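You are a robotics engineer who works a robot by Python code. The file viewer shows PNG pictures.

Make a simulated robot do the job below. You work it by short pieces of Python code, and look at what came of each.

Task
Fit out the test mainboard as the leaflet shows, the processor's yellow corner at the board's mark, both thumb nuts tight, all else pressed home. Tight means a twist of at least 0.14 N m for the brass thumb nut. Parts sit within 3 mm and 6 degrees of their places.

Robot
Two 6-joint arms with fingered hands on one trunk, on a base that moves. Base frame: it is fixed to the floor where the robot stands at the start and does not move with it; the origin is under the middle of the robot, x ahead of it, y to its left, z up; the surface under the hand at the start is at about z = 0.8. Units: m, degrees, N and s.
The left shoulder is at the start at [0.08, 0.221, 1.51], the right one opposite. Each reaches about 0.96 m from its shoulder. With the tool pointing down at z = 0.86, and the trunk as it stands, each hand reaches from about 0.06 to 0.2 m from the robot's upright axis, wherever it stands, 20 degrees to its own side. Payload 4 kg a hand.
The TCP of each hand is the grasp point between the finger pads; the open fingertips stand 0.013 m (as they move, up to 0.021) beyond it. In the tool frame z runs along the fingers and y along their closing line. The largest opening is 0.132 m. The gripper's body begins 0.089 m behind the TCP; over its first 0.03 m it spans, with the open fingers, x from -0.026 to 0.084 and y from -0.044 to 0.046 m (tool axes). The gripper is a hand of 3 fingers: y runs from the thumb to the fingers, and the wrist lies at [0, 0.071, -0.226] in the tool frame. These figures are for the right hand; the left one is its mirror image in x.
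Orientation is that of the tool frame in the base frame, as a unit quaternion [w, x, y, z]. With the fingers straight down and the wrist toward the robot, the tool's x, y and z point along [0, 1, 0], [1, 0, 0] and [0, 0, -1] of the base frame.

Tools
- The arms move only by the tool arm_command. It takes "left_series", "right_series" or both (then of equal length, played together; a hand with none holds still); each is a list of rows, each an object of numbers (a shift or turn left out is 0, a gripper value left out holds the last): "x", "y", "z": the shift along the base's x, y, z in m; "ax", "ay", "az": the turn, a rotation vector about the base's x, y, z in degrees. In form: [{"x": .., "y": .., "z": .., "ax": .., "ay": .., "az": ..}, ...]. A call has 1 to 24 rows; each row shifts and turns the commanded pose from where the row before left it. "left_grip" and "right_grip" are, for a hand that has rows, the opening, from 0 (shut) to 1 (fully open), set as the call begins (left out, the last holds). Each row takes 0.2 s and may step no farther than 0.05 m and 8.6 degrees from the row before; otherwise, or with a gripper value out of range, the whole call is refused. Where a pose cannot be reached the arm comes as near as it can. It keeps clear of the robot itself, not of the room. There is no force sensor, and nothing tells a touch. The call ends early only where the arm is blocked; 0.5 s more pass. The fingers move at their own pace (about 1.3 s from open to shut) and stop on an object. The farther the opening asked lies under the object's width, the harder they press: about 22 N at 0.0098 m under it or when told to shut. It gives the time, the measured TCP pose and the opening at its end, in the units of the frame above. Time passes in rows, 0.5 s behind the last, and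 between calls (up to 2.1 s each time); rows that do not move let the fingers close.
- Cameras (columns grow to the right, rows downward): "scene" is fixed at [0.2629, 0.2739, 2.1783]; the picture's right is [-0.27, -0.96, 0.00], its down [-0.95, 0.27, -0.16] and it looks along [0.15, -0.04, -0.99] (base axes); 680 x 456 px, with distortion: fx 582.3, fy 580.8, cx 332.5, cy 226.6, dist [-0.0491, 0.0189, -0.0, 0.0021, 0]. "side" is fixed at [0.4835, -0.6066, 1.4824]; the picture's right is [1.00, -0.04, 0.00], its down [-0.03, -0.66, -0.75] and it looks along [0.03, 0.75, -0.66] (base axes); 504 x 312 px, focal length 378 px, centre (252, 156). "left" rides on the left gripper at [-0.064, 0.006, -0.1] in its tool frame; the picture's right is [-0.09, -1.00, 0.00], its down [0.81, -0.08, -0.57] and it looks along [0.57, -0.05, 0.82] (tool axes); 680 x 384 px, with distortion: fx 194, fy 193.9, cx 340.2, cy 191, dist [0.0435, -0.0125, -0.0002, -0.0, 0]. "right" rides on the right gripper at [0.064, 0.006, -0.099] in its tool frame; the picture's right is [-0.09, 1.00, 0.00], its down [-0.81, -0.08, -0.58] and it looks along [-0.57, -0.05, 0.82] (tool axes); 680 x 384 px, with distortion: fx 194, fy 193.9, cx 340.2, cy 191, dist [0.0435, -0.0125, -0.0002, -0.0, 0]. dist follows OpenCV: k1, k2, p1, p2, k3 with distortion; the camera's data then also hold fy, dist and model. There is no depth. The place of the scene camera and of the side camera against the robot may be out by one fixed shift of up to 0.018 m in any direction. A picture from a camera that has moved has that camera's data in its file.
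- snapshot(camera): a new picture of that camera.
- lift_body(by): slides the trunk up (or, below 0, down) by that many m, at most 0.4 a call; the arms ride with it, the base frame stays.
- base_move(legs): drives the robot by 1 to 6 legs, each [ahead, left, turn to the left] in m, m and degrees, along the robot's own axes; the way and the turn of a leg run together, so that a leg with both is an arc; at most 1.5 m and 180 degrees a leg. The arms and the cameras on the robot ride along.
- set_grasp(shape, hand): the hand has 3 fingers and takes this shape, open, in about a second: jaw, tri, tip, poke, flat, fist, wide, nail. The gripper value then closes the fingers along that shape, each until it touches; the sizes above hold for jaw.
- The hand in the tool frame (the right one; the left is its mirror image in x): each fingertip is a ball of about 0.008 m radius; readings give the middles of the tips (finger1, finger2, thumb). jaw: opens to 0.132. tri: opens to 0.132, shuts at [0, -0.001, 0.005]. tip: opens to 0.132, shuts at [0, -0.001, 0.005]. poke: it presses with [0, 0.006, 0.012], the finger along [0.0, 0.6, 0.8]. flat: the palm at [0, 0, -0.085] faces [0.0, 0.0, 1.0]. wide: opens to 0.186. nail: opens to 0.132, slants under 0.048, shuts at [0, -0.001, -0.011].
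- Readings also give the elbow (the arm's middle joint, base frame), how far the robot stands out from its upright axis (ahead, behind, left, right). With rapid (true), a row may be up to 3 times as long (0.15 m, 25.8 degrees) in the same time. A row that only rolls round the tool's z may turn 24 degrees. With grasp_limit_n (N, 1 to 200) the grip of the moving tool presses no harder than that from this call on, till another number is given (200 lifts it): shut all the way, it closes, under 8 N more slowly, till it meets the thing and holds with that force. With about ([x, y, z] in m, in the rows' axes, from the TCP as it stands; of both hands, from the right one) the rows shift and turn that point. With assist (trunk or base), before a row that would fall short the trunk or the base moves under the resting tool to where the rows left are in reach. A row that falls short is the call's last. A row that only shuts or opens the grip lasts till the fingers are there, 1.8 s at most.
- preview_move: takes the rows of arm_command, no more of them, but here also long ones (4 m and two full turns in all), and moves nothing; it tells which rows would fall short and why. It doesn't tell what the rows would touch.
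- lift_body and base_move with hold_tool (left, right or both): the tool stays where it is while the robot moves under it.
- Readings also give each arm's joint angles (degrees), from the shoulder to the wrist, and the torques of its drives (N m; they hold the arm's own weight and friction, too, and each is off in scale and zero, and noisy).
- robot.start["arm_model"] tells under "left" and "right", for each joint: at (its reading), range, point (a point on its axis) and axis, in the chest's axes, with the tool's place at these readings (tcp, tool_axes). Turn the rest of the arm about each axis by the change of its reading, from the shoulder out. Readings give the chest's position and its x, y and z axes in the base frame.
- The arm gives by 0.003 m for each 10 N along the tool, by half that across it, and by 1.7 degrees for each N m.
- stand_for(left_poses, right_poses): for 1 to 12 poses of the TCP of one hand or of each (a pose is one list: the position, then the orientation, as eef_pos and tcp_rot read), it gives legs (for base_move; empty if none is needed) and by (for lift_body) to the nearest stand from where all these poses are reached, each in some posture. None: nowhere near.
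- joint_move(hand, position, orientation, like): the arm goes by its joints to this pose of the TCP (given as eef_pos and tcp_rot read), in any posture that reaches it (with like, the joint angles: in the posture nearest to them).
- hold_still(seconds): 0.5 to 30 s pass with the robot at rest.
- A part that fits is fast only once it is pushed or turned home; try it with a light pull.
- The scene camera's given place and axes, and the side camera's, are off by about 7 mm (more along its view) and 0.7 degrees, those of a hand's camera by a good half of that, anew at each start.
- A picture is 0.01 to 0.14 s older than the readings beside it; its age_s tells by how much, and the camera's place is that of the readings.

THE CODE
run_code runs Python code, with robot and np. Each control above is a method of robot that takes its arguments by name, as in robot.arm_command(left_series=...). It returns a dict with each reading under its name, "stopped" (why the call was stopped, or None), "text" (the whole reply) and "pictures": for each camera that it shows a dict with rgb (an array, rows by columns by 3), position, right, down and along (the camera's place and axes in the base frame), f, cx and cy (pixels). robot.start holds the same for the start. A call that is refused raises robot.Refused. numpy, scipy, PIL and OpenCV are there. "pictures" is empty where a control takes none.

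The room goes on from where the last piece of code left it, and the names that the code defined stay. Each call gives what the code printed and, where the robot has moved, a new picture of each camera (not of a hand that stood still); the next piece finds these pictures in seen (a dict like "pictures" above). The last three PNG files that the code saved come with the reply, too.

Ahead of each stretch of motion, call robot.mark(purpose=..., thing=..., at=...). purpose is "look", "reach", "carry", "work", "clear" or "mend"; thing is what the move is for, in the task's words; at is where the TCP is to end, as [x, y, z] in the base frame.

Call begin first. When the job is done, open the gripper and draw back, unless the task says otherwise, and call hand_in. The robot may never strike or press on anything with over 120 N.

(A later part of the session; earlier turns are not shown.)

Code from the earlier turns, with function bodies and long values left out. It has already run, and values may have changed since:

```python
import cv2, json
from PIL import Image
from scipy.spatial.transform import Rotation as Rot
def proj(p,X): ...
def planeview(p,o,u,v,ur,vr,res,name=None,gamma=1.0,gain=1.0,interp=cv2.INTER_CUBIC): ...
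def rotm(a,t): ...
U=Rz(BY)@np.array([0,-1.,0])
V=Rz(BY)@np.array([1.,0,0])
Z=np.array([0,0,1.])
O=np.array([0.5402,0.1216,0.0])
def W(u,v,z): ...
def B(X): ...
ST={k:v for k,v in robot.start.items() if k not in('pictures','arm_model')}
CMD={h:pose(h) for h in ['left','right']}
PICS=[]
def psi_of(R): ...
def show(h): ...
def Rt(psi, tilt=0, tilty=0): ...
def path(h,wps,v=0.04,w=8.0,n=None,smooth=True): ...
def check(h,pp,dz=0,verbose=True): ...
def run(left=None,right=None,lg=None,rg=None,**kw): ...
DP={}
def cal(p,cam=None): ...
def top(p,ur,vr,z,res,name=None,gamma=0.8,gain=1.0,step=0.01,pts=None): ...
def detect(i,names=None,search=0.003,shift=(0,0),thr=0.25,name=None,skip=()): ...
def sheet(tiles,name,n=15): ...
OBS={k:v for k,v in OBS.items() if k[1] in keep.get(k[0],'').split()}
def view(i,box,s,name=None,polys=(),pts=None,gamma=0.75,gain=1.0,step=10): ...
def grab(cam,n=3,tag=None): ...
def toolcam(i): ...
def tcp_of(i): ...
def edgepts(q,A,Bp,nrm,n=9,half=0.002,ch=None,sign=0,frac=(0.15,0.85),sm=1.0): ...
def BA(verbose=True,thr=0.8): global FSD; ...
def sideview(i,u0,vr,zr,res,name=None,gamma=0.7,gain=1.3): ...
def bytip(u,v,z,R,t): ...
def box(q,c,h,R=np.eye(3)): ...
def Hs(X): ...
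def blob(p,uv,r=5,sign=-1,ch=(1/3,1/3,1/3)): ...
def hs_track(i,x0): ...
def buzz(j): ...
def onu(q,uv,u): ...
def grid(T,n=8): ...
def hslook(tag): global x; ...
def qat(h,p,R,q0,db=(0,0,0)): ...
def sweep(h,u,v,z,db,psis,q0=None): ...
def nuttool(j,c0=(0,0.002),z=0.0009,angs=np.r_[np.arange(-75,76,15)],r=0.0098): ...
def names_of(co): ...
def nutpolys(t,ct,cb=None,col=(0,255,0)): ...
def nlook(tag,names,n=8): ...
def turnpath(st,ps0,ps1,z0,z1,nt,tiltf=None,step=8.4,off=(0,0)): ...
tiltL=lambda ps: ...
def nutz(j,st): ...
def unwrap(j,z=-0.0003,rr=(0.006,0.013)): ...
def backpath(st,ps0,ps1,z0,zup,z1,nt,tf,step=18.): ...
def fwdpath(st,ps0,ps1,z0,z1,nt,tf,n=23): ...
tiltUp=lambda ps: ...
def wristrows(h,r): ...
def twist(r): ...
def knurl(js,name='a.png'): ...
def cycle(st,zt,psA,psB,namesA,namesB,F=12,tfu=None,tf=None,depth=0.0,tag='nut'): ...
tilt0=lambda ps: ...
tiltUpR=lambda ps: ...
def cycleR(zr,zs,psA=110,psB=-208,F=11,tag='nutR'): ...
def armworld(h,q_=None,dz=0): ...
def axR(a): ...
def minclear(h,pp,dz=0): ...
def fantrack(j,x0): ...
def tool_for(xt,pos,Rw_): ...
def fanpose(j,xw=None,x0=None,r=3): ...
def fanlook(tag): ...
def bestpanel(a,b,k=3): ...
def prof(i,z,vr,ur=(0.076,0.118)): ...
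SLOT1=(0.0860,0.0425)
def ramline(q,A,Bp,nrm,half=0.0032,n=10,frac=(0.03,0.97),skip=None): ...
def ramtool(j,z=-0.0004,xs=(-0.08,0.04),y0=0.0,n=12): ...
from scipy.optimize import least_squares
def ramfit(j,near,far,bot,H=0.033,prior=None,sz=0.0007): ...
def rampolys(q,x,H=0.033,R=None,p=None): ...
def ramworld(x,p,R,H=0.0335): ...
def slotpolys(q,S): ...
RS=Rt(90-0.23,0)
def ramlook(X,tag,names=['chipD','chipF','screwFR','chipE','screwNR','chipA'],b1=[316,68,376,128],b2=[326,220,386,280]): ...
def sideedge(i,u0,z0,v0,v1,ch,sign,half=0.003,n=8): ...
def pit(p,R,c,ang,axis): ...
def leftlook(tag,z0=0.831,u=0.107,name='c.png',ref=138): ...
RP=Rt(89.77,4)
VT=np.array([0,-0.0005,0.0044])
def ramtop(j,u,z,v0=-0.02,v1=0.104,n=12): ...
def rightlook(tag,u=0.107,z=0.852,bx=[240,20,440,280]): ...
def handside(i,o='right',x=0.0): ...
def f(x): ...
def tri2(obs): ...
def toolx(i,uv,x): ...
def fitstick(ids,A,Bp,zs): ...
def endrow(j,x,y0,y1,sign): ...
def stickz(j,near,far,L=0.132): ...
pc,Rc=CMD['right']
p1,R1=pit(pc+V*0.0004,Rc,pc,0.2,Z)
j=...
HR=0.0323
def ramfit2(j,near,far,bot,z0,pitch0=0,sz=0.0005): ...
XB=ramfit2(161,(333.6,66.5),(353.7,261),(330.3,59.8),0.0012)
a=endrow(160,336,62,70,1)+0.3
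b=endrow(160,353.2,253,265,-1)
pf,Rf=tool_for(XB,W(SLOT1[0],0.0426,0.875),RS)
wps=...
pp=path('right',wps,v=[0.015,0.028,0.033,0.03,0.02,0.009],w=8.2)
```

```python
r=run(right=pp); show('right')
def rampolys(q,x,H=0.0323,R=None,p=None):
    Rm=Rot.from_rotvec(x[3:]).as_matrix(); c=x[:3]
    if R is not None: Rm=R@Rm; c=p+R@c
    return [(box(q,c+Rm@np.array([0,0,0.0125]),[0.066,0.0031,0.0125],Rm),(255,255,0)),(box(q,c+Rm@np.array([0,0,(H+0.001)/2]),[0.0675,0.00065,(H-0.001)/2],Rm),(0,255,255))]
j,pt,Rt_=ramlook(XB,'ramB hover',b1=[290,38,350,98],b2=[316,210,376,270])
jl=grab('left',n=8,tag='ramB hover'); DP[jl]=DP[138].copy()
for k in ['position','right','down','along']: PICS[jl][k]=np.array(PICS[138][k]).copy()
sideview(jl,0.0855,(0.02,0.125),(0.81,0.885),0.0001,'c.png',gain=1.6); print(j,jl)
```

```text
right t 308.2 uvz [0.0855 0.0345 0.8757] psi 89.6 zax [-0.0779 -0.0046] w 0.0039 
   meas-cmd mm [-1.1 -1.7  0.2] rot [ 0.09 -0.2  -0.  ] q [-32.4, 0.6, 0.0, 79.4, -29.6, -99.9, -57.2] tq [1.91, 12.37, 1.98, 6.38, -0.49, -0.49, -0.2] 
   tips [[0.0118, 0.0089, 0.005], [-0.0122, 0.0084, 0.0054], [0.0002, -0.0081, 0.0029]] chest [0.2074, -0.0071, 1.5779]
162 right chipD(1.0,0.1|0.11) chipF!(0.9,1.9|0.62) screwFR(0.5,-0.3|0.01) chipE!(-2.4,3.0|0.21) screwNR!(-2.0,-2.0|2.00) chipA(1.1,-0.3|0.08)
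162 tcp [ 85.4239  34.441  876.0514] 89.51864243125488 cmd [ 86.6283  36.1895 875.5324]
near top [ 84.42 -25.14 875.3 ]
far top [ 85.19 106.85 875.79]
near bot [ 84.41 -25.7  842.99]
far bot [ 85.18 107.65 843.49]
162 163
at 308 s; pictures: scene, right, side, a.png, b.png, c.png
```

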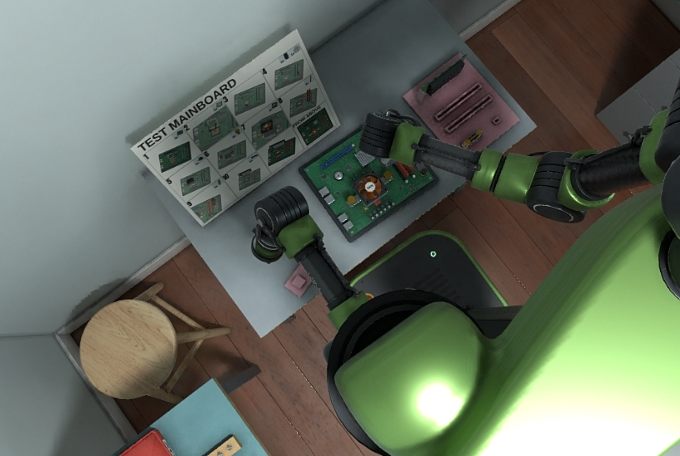

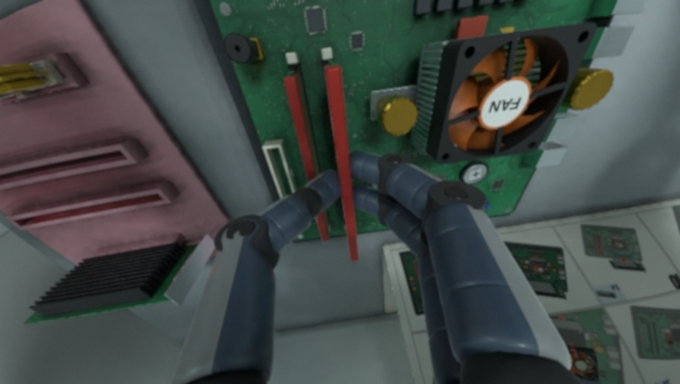

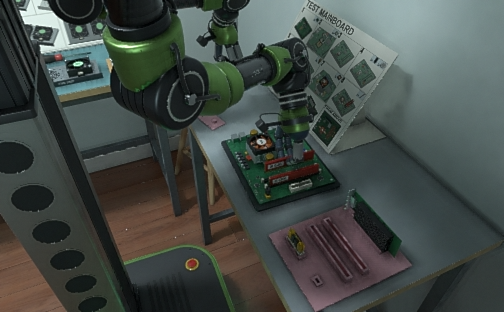

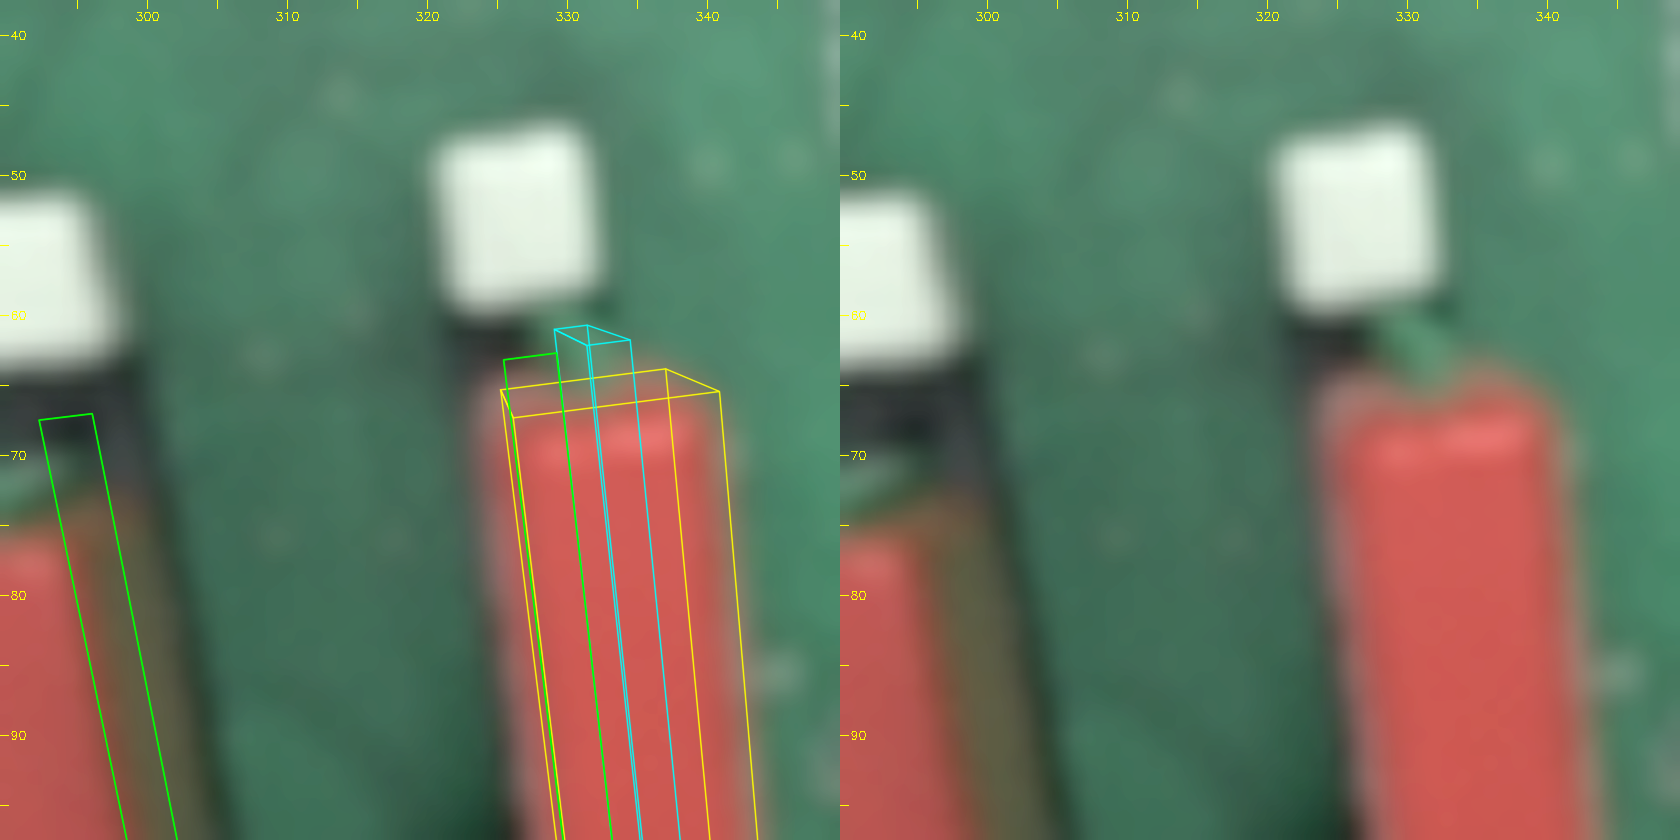

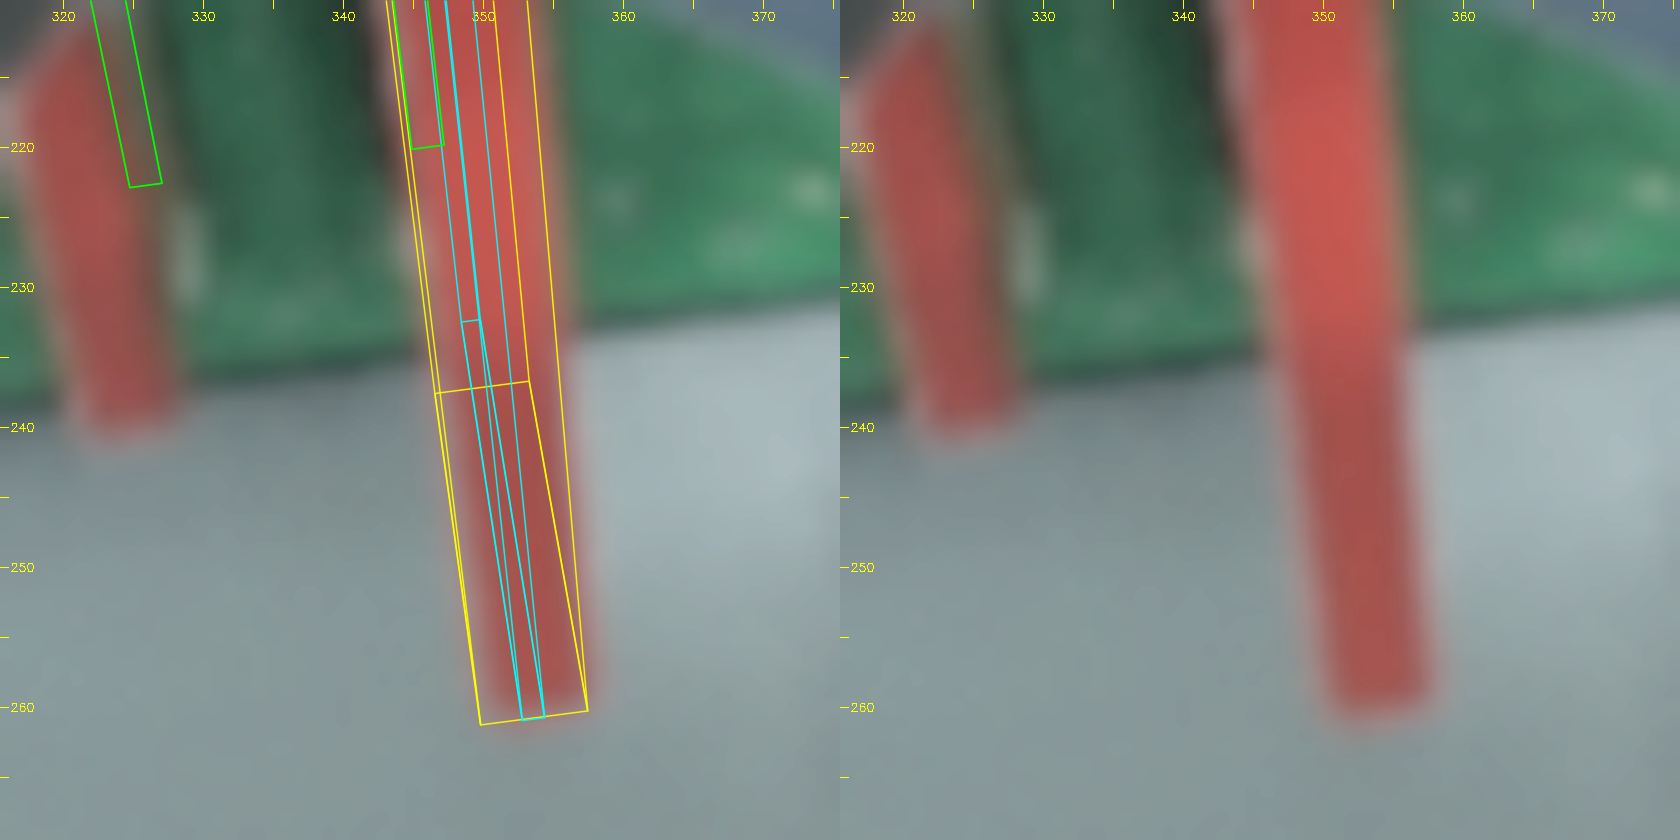

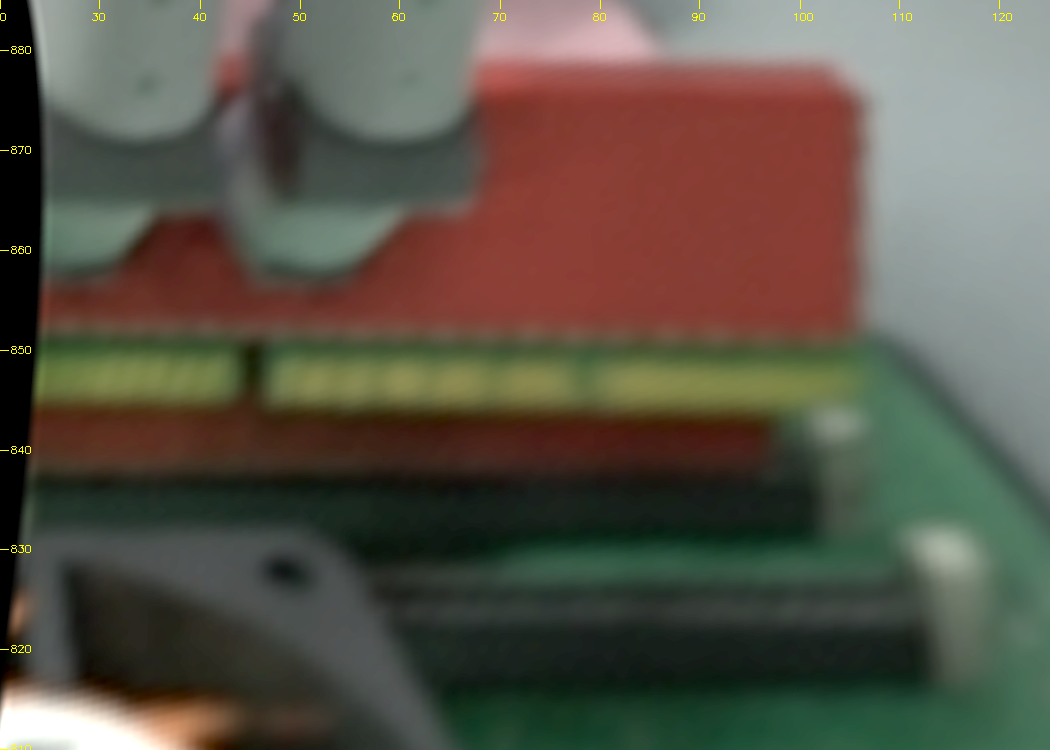

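```python
j=162
T=detect(j,['chipD','chipF','screwFR','screwNR','chipA','chipB','screwFL'],search=0.002,thr=0.36); sheet(T,'c.png')
BA(False); pt,Rt_=tcp_of(j); print('tcp',B(pt)*1e3,psi_of(Rt_)); ramworld(XB,pt,Rt_,HR)
def drift(jl,ref=138,u=0.107):
    def patch(i): return planeview(cal(i),O+U*u,V,Z,(0.0,0.125),(0.78,0.812),0.0002,None,1,1).astype(np.float32).mean(2)[:,170:]
    wm=np.eye(2,3,dtype=np.float32); cv2.findTransformECC(patch(ref),patch(jl),wm,cv2.MOTION_TRANSLATION)
    return wm[0,2]*0.2,-wm[1,2]*0.2
print(drift(163),drift(134))
for i,u0,zb,v0 in [(134,0.1056-0.0031,0.8515,0.046),(163,0.085-0.0031,0.853,0.026)]:
    e=sideedge(i,u0,zb,v0,0.102,[1,-1,0],1,n=12); k=np.polyfit(e[:,1],e[:,2],1); print(i,'spreader bottom',np.round(e[:,2],2),np.polyval(k,[-24,42.5,109]))
    e=sideedge(i,u0+0.0062,zb+0.0245,0.072,0.100,[1,-0.5,-0.5],-1,n=6); print(i,'top back edge',np.round(e[:,2],2))
```

```text
162 right chipD(0.1,0.0|0.11) chipF!(0.0,1.8|0.62) screwFR(-0.1,-0.2|0.01) screwNR!(-2.0,-2.0|2.00) chipA(-0.1,0.1|0.08) chipB(-0.7,-1.0|0.12) screwFL(-0.5,0.5|0.11)
tcp [ 85.441  34.514 875.881] 89.4789658886366
near top [ 84.4  -25.07 875.11]
far top [ 85.26 106.93 875.64]
near bot [ 84.4  -25.62 842.81]
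far bot [ 85.27 107.73 843.34]
(np.float32(-0.1278826), np.float32(-0.35208908)) (np.float32(0.31031203), np.float32(-0.37840697))
134 spreader bottom [851.76 851.77 851.84 851.8  851.85 851.83 851.88 851.84 851.92 851.91 851.94 852.07] [851.4636 851.7378 852.0121]
134 top back edge [875.96 876.1  876.04 876.19 876.26 876.2 ]
163 spreader bottom [854.16 854.13 854.14 854.01 853.85 853.88 853.84 853.73 853.62 853.48 853.32 853.34] [854.8268 854.0425 853.2582]
163 top back edge [877.81 877.5  877.42 877.48 877.43 877.31]
at 308 s; pictures: c.png
```

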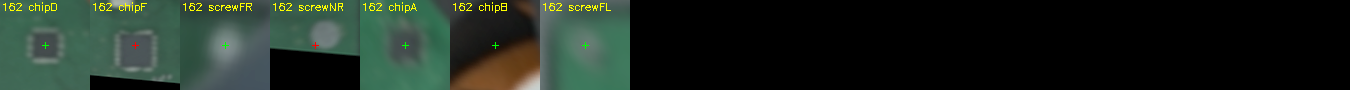

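```python
OBS.pop((162,'chipB'),None); BA(False); pt,Rt_=tcp_of(162)
def ramfit3(j,near,far,bot,z0,pitch0):
    q=toolcam(j)
    M=np.array([[0.066,0,0],[-0.066,0,0],[0.0675,0,HR]]); uv=np.array([near,far,bot],float)
    def f(x):
        P=M@Rot.from_rotvec(x[3:]).as_matrix().T+x[:3]
        e=(proj(q,P)-uv)/np.array([[0.25,0.3],[0.25,0.5],[0.25,1.0]])
        return np.r_[e.ravel(),(x[2]-z0)/0.0001,(x[4]-np.radians(pitch0))/np.radians(0.05)]
    s=least_squares(f,np.r_[0,0,z0,0.07,0,0]); print('ram in tool mm',np.round(s.x[:3]*1e3,2),'deg',np.round(np.degrees(s.x[3:]),2),'res',np.round(s.fun,1)); return s.x
XB=ramfit3(162,(332.9,66.5),(353.9,260.7),(329.5,60.0),-0.00084,0.54)
ramworld(XB,pt,Rt_,HR)
top(162,(0.03,0.075),(-0.02,0.03),0.863,0.0001,'d.png',step=0.002)
CMD['right']=(pt,Rt_)
RL=Rt(90-0.23,-2.5)
def ramat(X,u,v,zb,Rw): return tool_for(X,W(u,v,zb)-Rw[:,2]*HR,Rw)
pf,Rf=ramat(XB,0.08595,0.0427,0.8265,RL)
print(B(pf)*1e3,psi_of(Rf),Rf[:,2]@U,Rf[:,2]@V)
pp=path('right',[(pf+Z*0.006,Rf),(pf,Rf)],v=[0.006,0.004]); check('right',pp)
```

```text
ram in tool mm [-6.31  0.65 -0.83] deg [ 4.53  0.54 -0.35] res [ 0.   0.1  0.   0.3 -0.  -0.5  0.1  0. ]
near top [ 84.77 -25.22 877.82]
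far top [ 84.97 106.77 875.87]
near bot [ 84.81 -26.37 845.53]
far bot [ 85.02 106.97 843.57]
[ 85.0951  36.3974 857.8539] 89.44431484843415 -0.03537456863794174 0.009802123928658224
right n 5 ok min [ -34.    1.   74.  -31. -100.  -57.] max [-33.   2.  78. -30. -98. -54.] end [-34.   2.  74. -31. -98. -54.] e 0.0000
at 308 s; pictures: d.png
```

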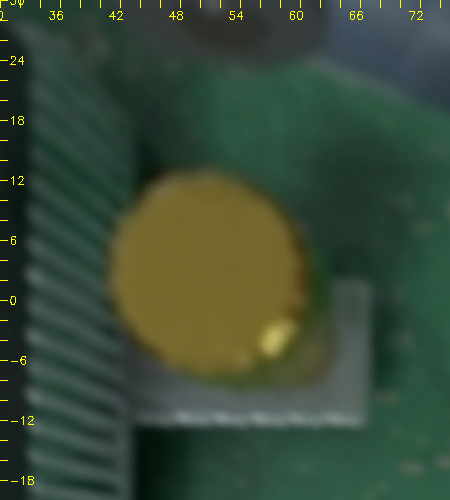

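```python
pf,Rf=ramat(XB,0.08595,0.04285,0.8262,RL)
pp=path('right',[(pf+Z*0.006,Rf),(pf,Rf)],v=[0.006,0.004])
r=run(right=pp); show('right')
j,pt,Rt_=ramlook(XB,'ramB low',names=['chipD','chipA','screwFR'],b1=[290,38,350,98],b2=[316,210,376,270])
def leftlook1(tag,z0,name='c.png',v0=0.066):
    jl=grab('left',n=8,tag=tag); DP[jl]=DP[138].copy()
    for k in ['position','right','down','along']: PICS[jl][k]=np.array(PICS[138][k]).copy()
    dv,dz=drift(jl)
    sideview(jl,0.0855,(0.02,0.125),(0.81,0.87),0.0001,name,gain=1.6)
    e=sideedge(jl,0.0826,z0,v0,0.103,[1,-1,0],1,half=0.004,n=10); k=np.polyfit(e[:,1],e[:,2]-dz,1)
    print(jl,'drift v %.2f z %.2f'%(dv,dz),'spreader bottom near %.2f mid %.2f far %.2f'%tuple(np.polyval(k,[-24,42.5,109])-np.array([-0.2,0,0.2])),np.round(e[:,2]-dz,2))
    return jl
jl=leftlook1('ramB low',0.836,v0=0.03)
```

```text
right t 309.6 uvz [0.0851 0.0374 0.8576] psi 89.4 zax [-0.0321  0.0138] w 0.0039 
   meas-cmd mm [-0.   0.9  0. ] rot [-0.1  -0.28 -0.05] q [-33.9, 2.3, 0.0, 73.8, -31.4, -98.0, -53.7] tq [1.96, 12.2, 2.0, 6.71, -0.47, -0.55, -0.14] 
   tips [[0.0118, 0.0089, 0.005], [-0.0122, 0.0084, 0.0054], [0.0002, -0.0081, 0.0029]] chest [0.2081, -0.0063, 1.5786]
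164 right chipD(-0.1,0.9|0.08) chipA(-0.2,1.2|0.11) screwFR(0.6,1.2|0.00)
164 tcp [ 85.3576  36.6313 858.1138] 89.44880621985999 cmd [ 85.0951  36.5474 857.5539]
near top [ 84.54 -23.06 858.91]
far top [ 85.06 108.94 859.17]
near bot [ 86.07 -23.68 826.64]
far bot [ 86.6  109.67 826.91]
165 drift v -0.06 z -0.20 spreader bottom near 836.42 mid 836.42 far 836.43 [836.29 836.7  836.45 836.14 836.5  836.56 836.56 836.52 836.51 836.72]
at 310 s; pictures: scene, right, side, a.png, b.png, c.png
```

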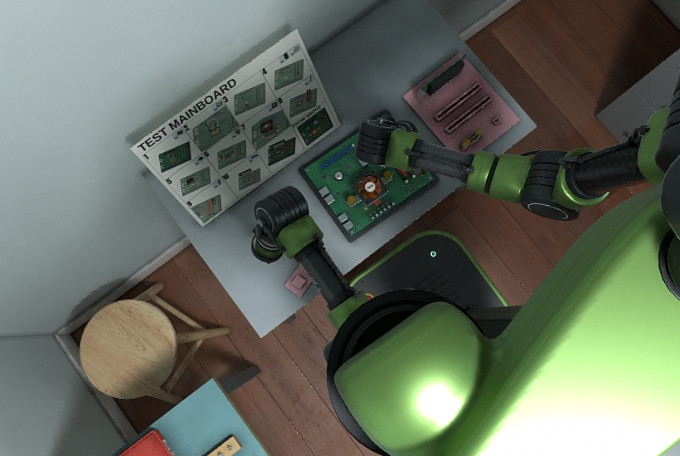

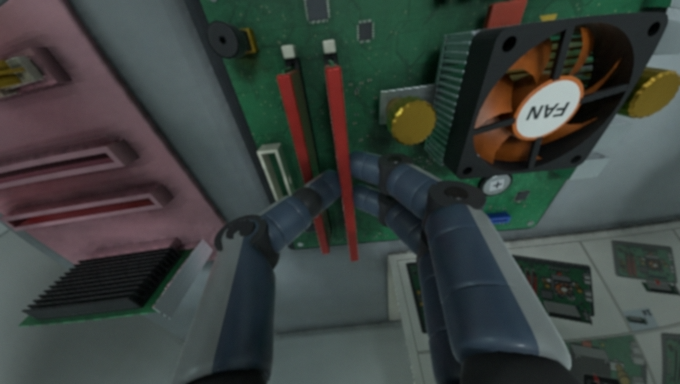

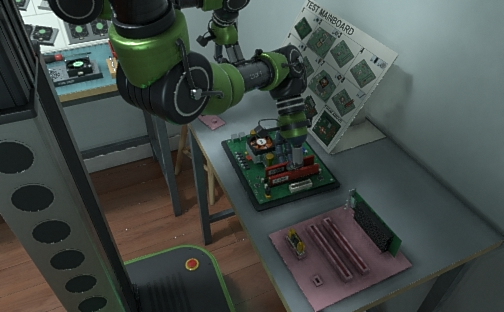

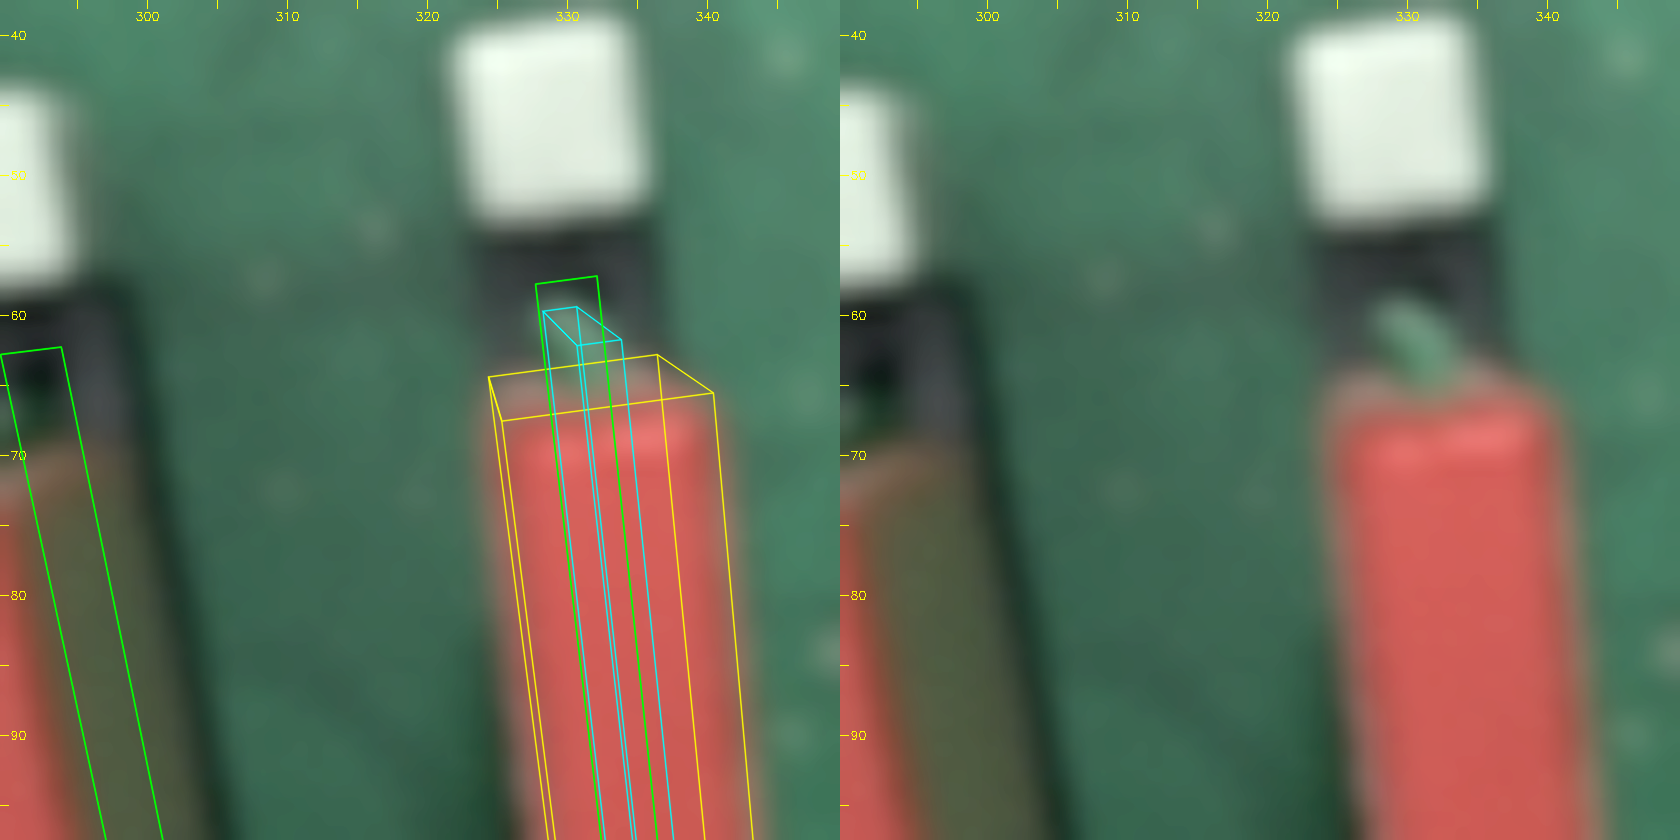

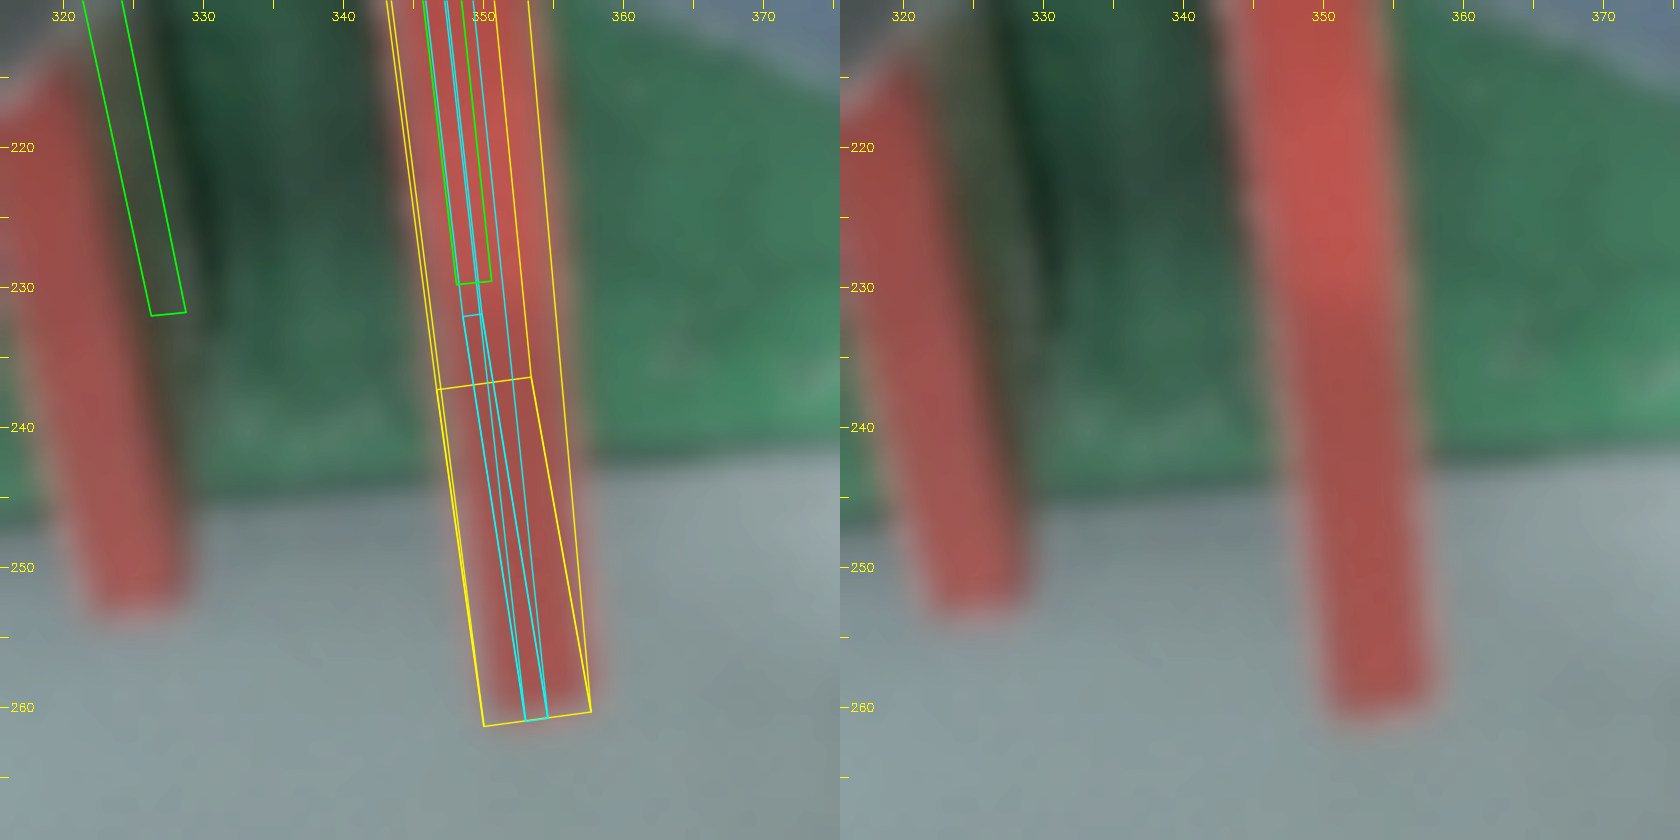

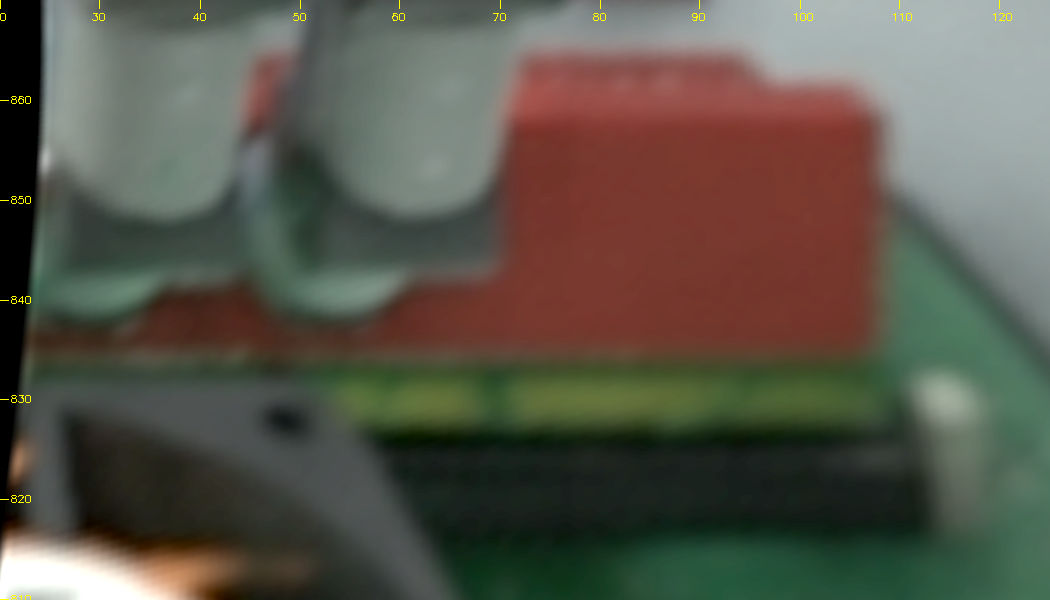

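```python
pc,Rc=CMD['right']
p1=pc-U*0.0003-V*0.0001-Z*0.0015
p2=p1-Z*0.0025
p3=p2-Z*0.0045+U*0.0007
robot.mark(purpose='work',thing='second memory stick',at=list(p3))
Rc2=rotm(U,np.radians(-0.3))@Rc
pp=[(p1,Rc),((p1+p2)/2,Rc),(p2,Rc),((p2+p3)/2,Rc2),(p3,Rc2)]
r=run(right=pp,grasp_limit_n=22); show('right')
j,pt,Rt_=ramlook(XB,'ramB pushed',names=['chipD','chipA','screwFR'],b1=[285,38,345,98],b2=[316,210,376,270])
jl=leftlook1('ramB pushed',0.832,v0=0.066)
```

```text
right t 310.9 uvz [0.0853 0.0374 0.8529] psi 89.5 zax [-0.0374  0.0066] w 0.004 
   meas-cmd mm [-0.2  0.9  3.8] rot [ 0.15 -0.07  0.07] q [-33.6, 2.9, 0.0, 72.1, -31.1, -97.1, -53.6] tq [2.85, 7.7, 2.55, 3.72, -0.24, -0.02, -0.13] 
   tips [[0.0118, 0.0089, 0.005], [-0.0122, 0.0084, 0.0054], [0.0003, -0.0083, 0.0028]] chest [0.2051, -0.0078, 1.5782]
166 right chipD(0.8,0.3|0.09) chipA(0.8,0.4|0.09) screwFR(0.7,-0.3|0.00)
166 tcp [ 84.7798  37.1316 852.9822] 89.53593786164276 cmd [ 85.4951  36.4474 849.0539]
near top [ 84.06 -22.56 854.03]
far top [ 84.37 109.44 853.74]
near bot [ 85.43 -23.31 821.76]
far bot [ 85.74 110.04 821.47]
167 drift v 0.32 z 0.07 spreader bottom near 830.53 mid 831.34 far 832.15 [831.84 831.85 831.72 831.76 831.81 831.99 832.13 832.14 832.22 832.33]
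at 311 s; pictures: scene, right, side, a.png, b.png, c.png
```

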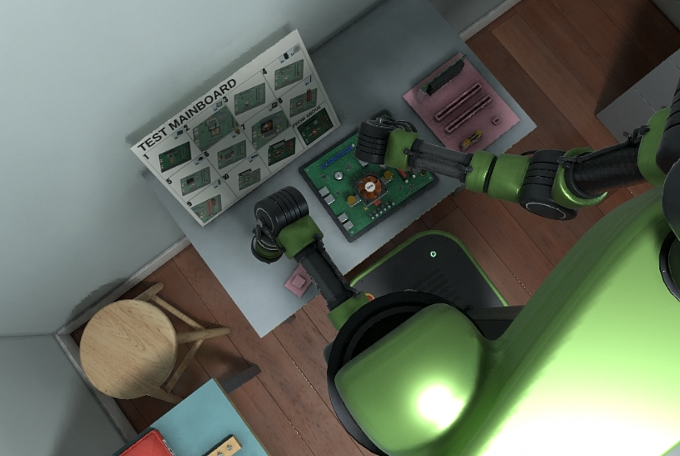

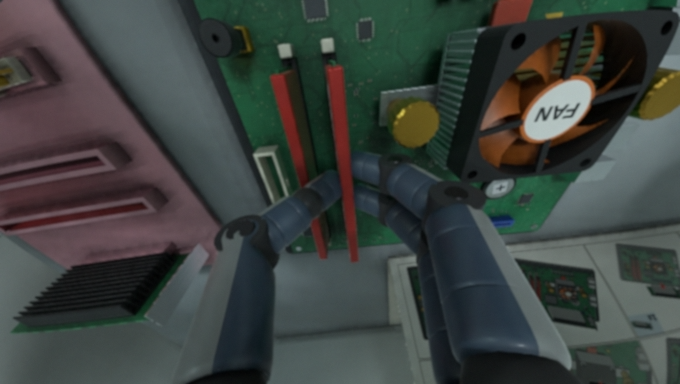

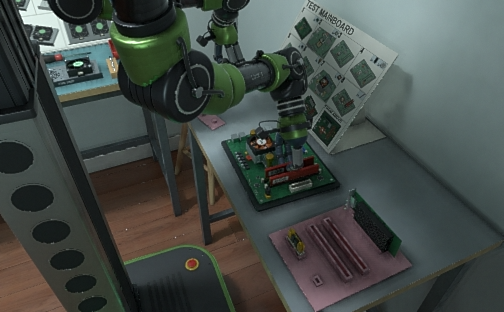

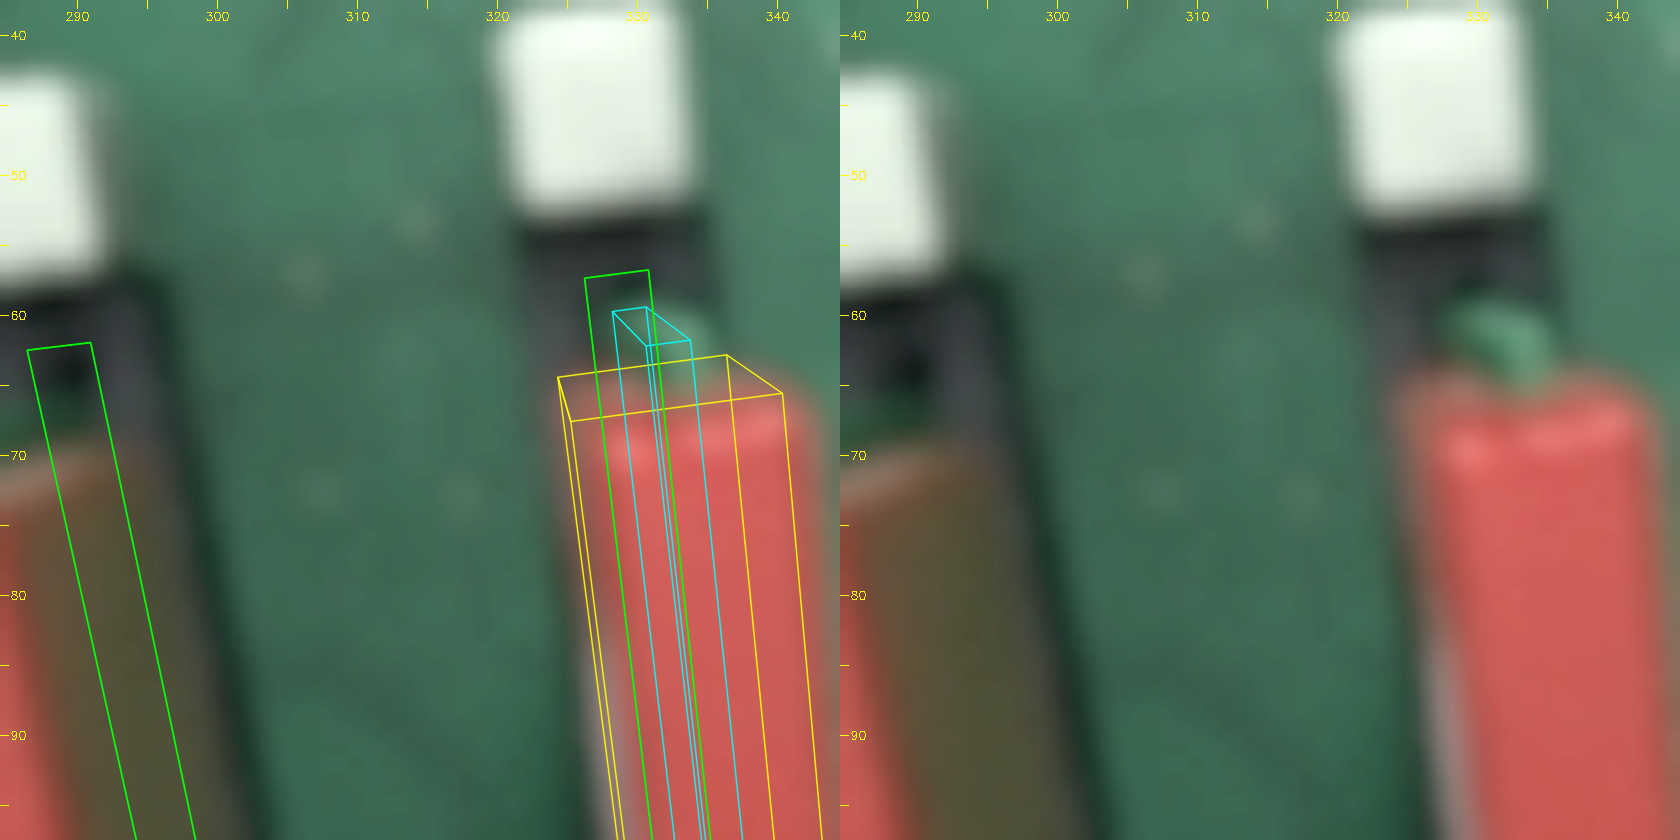

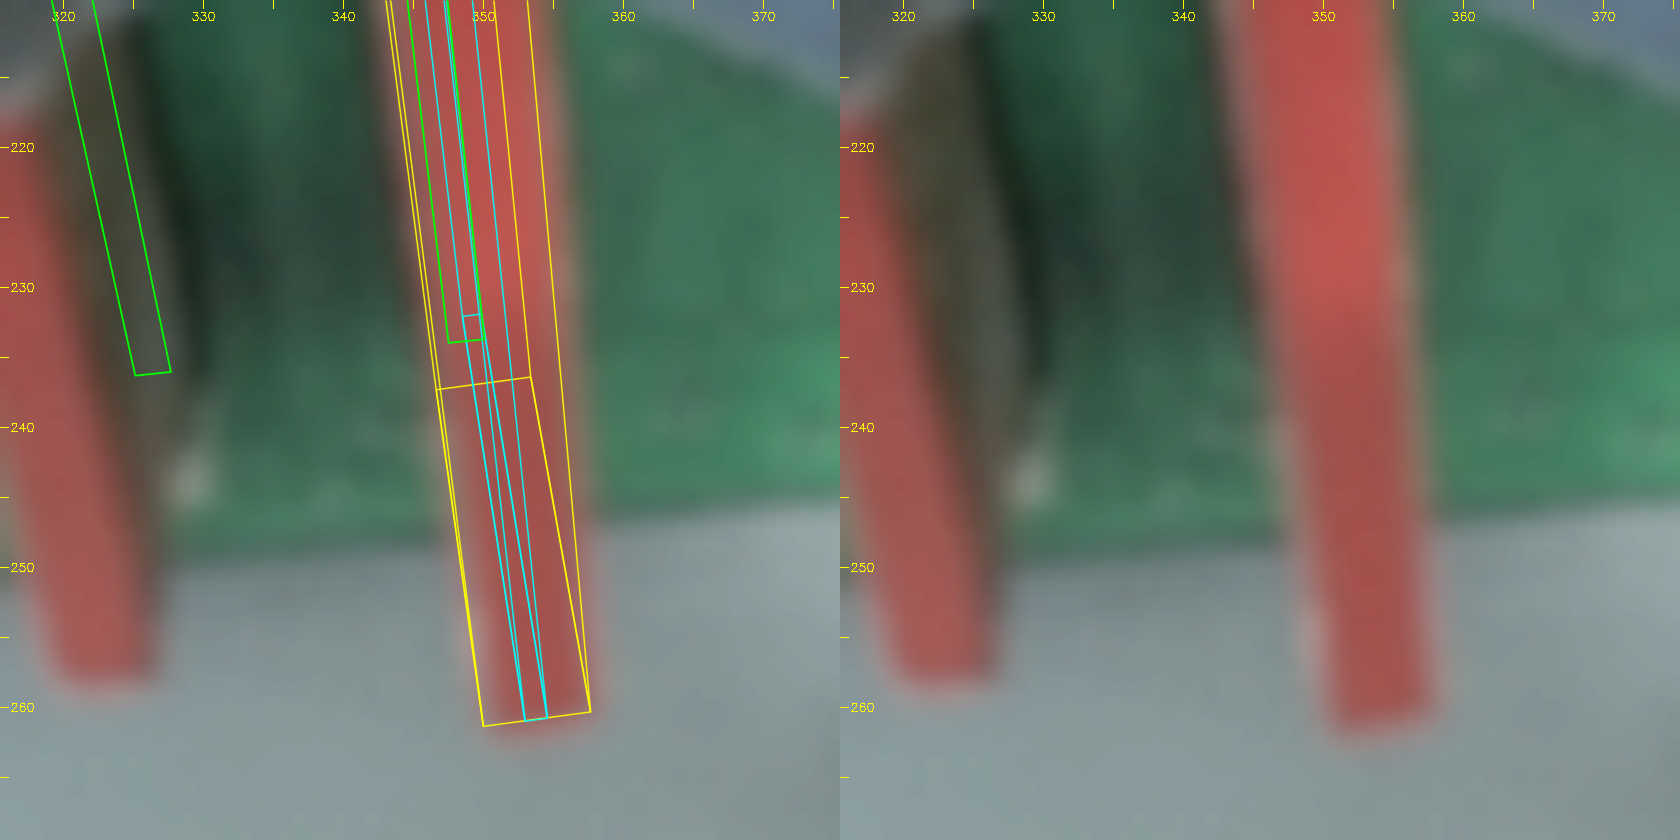

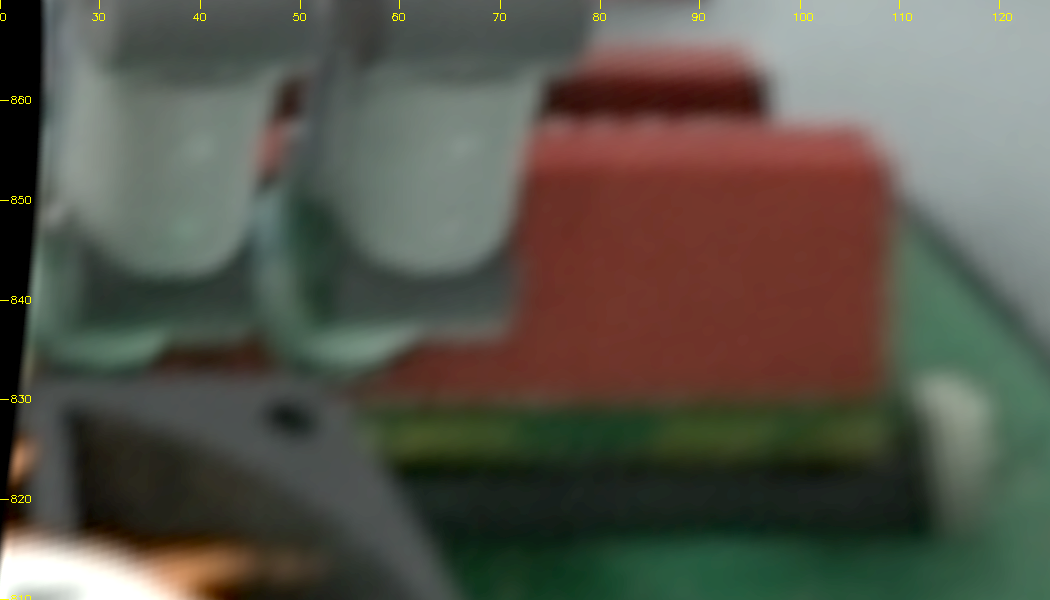

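```python
for jj in (162,164,166):
    e=edgepts(cal(jj),W(0.1101,-0.018,0.849),W(0.1101,0.012,0.849),U,n=5,half=0.003,ch=[1,-0.5,-0.5],sign=-1,frac=(0,1)); print(jj,np.round([B(x)[0]*1e3-3.1 for x in e],2))
pc,Rc=CMD['right']
p1=pc+Z*0.0038-U*0.0009+V*0.0003
r=run(right=[(p1,Rc)])
ph=bytip(0.0860,0.0435,0.8655,RP,VT)
robot.mark(purpose='reach',thing='second memory stick',at=list(ph))
p2=p1+Z*0.0015-U*0.0008; p3=p1+Z*0.006-U*0.0003
pp=[(p2,Rc),(p3,Rc)]
CMDs=CMD['right']; CMD['right']=(p3,Rc); pp+=path('right',[(ph,RP)],n=2,smooth=False); CMD['right']=CMDs
r=run(right=pp,rg=0.075); show('right')
j,pt,Rt_=rightlook('ramB released',bx=[240,0,440,260]); m=ramtop(j,0.086,0.854,0.0,0.104); m=ramtop(j,0.107,0.849,-0.015,0.02,n=5)
jl=leftlook1('ramB released',0.832,name='b.png',v0=0.066)
```

```text
162 [107.93 107.97 108.07 108.08 108.13]
164 [107.89 107.94 107.95 107.99 108.08]
166 [108.78 108.83 108.86 108.9  108.89]
right t 313.6 uvz [0.0862 0.0445 0.8691] psi 89.5 zax [-0.0693 -0.002 ] w 0.0095 
   meas-cmd mm [ 0.4  1.  -0.8] rot [-0.07  0.13 -0.26] q [-31.7, 2.0, 0.0, 76.5, -30.0, -98.4, -57.0] tq [1.78, 12.63, 2.22, 6.91, -0.61, -0.52, -0.25] 
   tips [[0.0121, 0.0126, 0.0052], [-0.0119, 0.0129, 0.0061], [-0.0003, -0.0143, 0.0033]] chest [0.2068, -0.0062, 1.5786]
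168 right chipD!(-0.2,1.1|0.48) screwFR(0.2,1.5|0.00) chipE!(-0.5,0.9|0.31) chipA(-0.7,0.9|0.09)
168 tcp [ 86.2982  43.7853 869.9093] 89.4210427883886 cmd [ 85.8081  43.5008 869.9242]
168 v [ -0.   9.  19.  28.  38.  47.  57.  66.  76.  85.  95. 104.] 
  u [84.3  84.36 84.4  84.59 84.52 84.46 84.53 84.7  84.85 84.79 84.79 84.8 ] 
  w [6.4 6.5 6.5 6.8 6.4 6.5 6.5 6.7 7.1 6.9 6.8 6.5]
168 v [-15.  -6.   2.  11.  20.] 
  u [108.01 108.04 108.08 108.14 108.19] 
  w [6.5 6.5 6.5 6.5 6.5]
169 drift v -0.03 z -0.25 spreader bottom near 831.09 mid 831.95 far 832.80 [832.28 832.29 832.42 832.62 832.63 832.69 832.8  832.79 832.8  832.81]
at 314 s; pictures: scene, right, side, c.png, a.png, b.png
```

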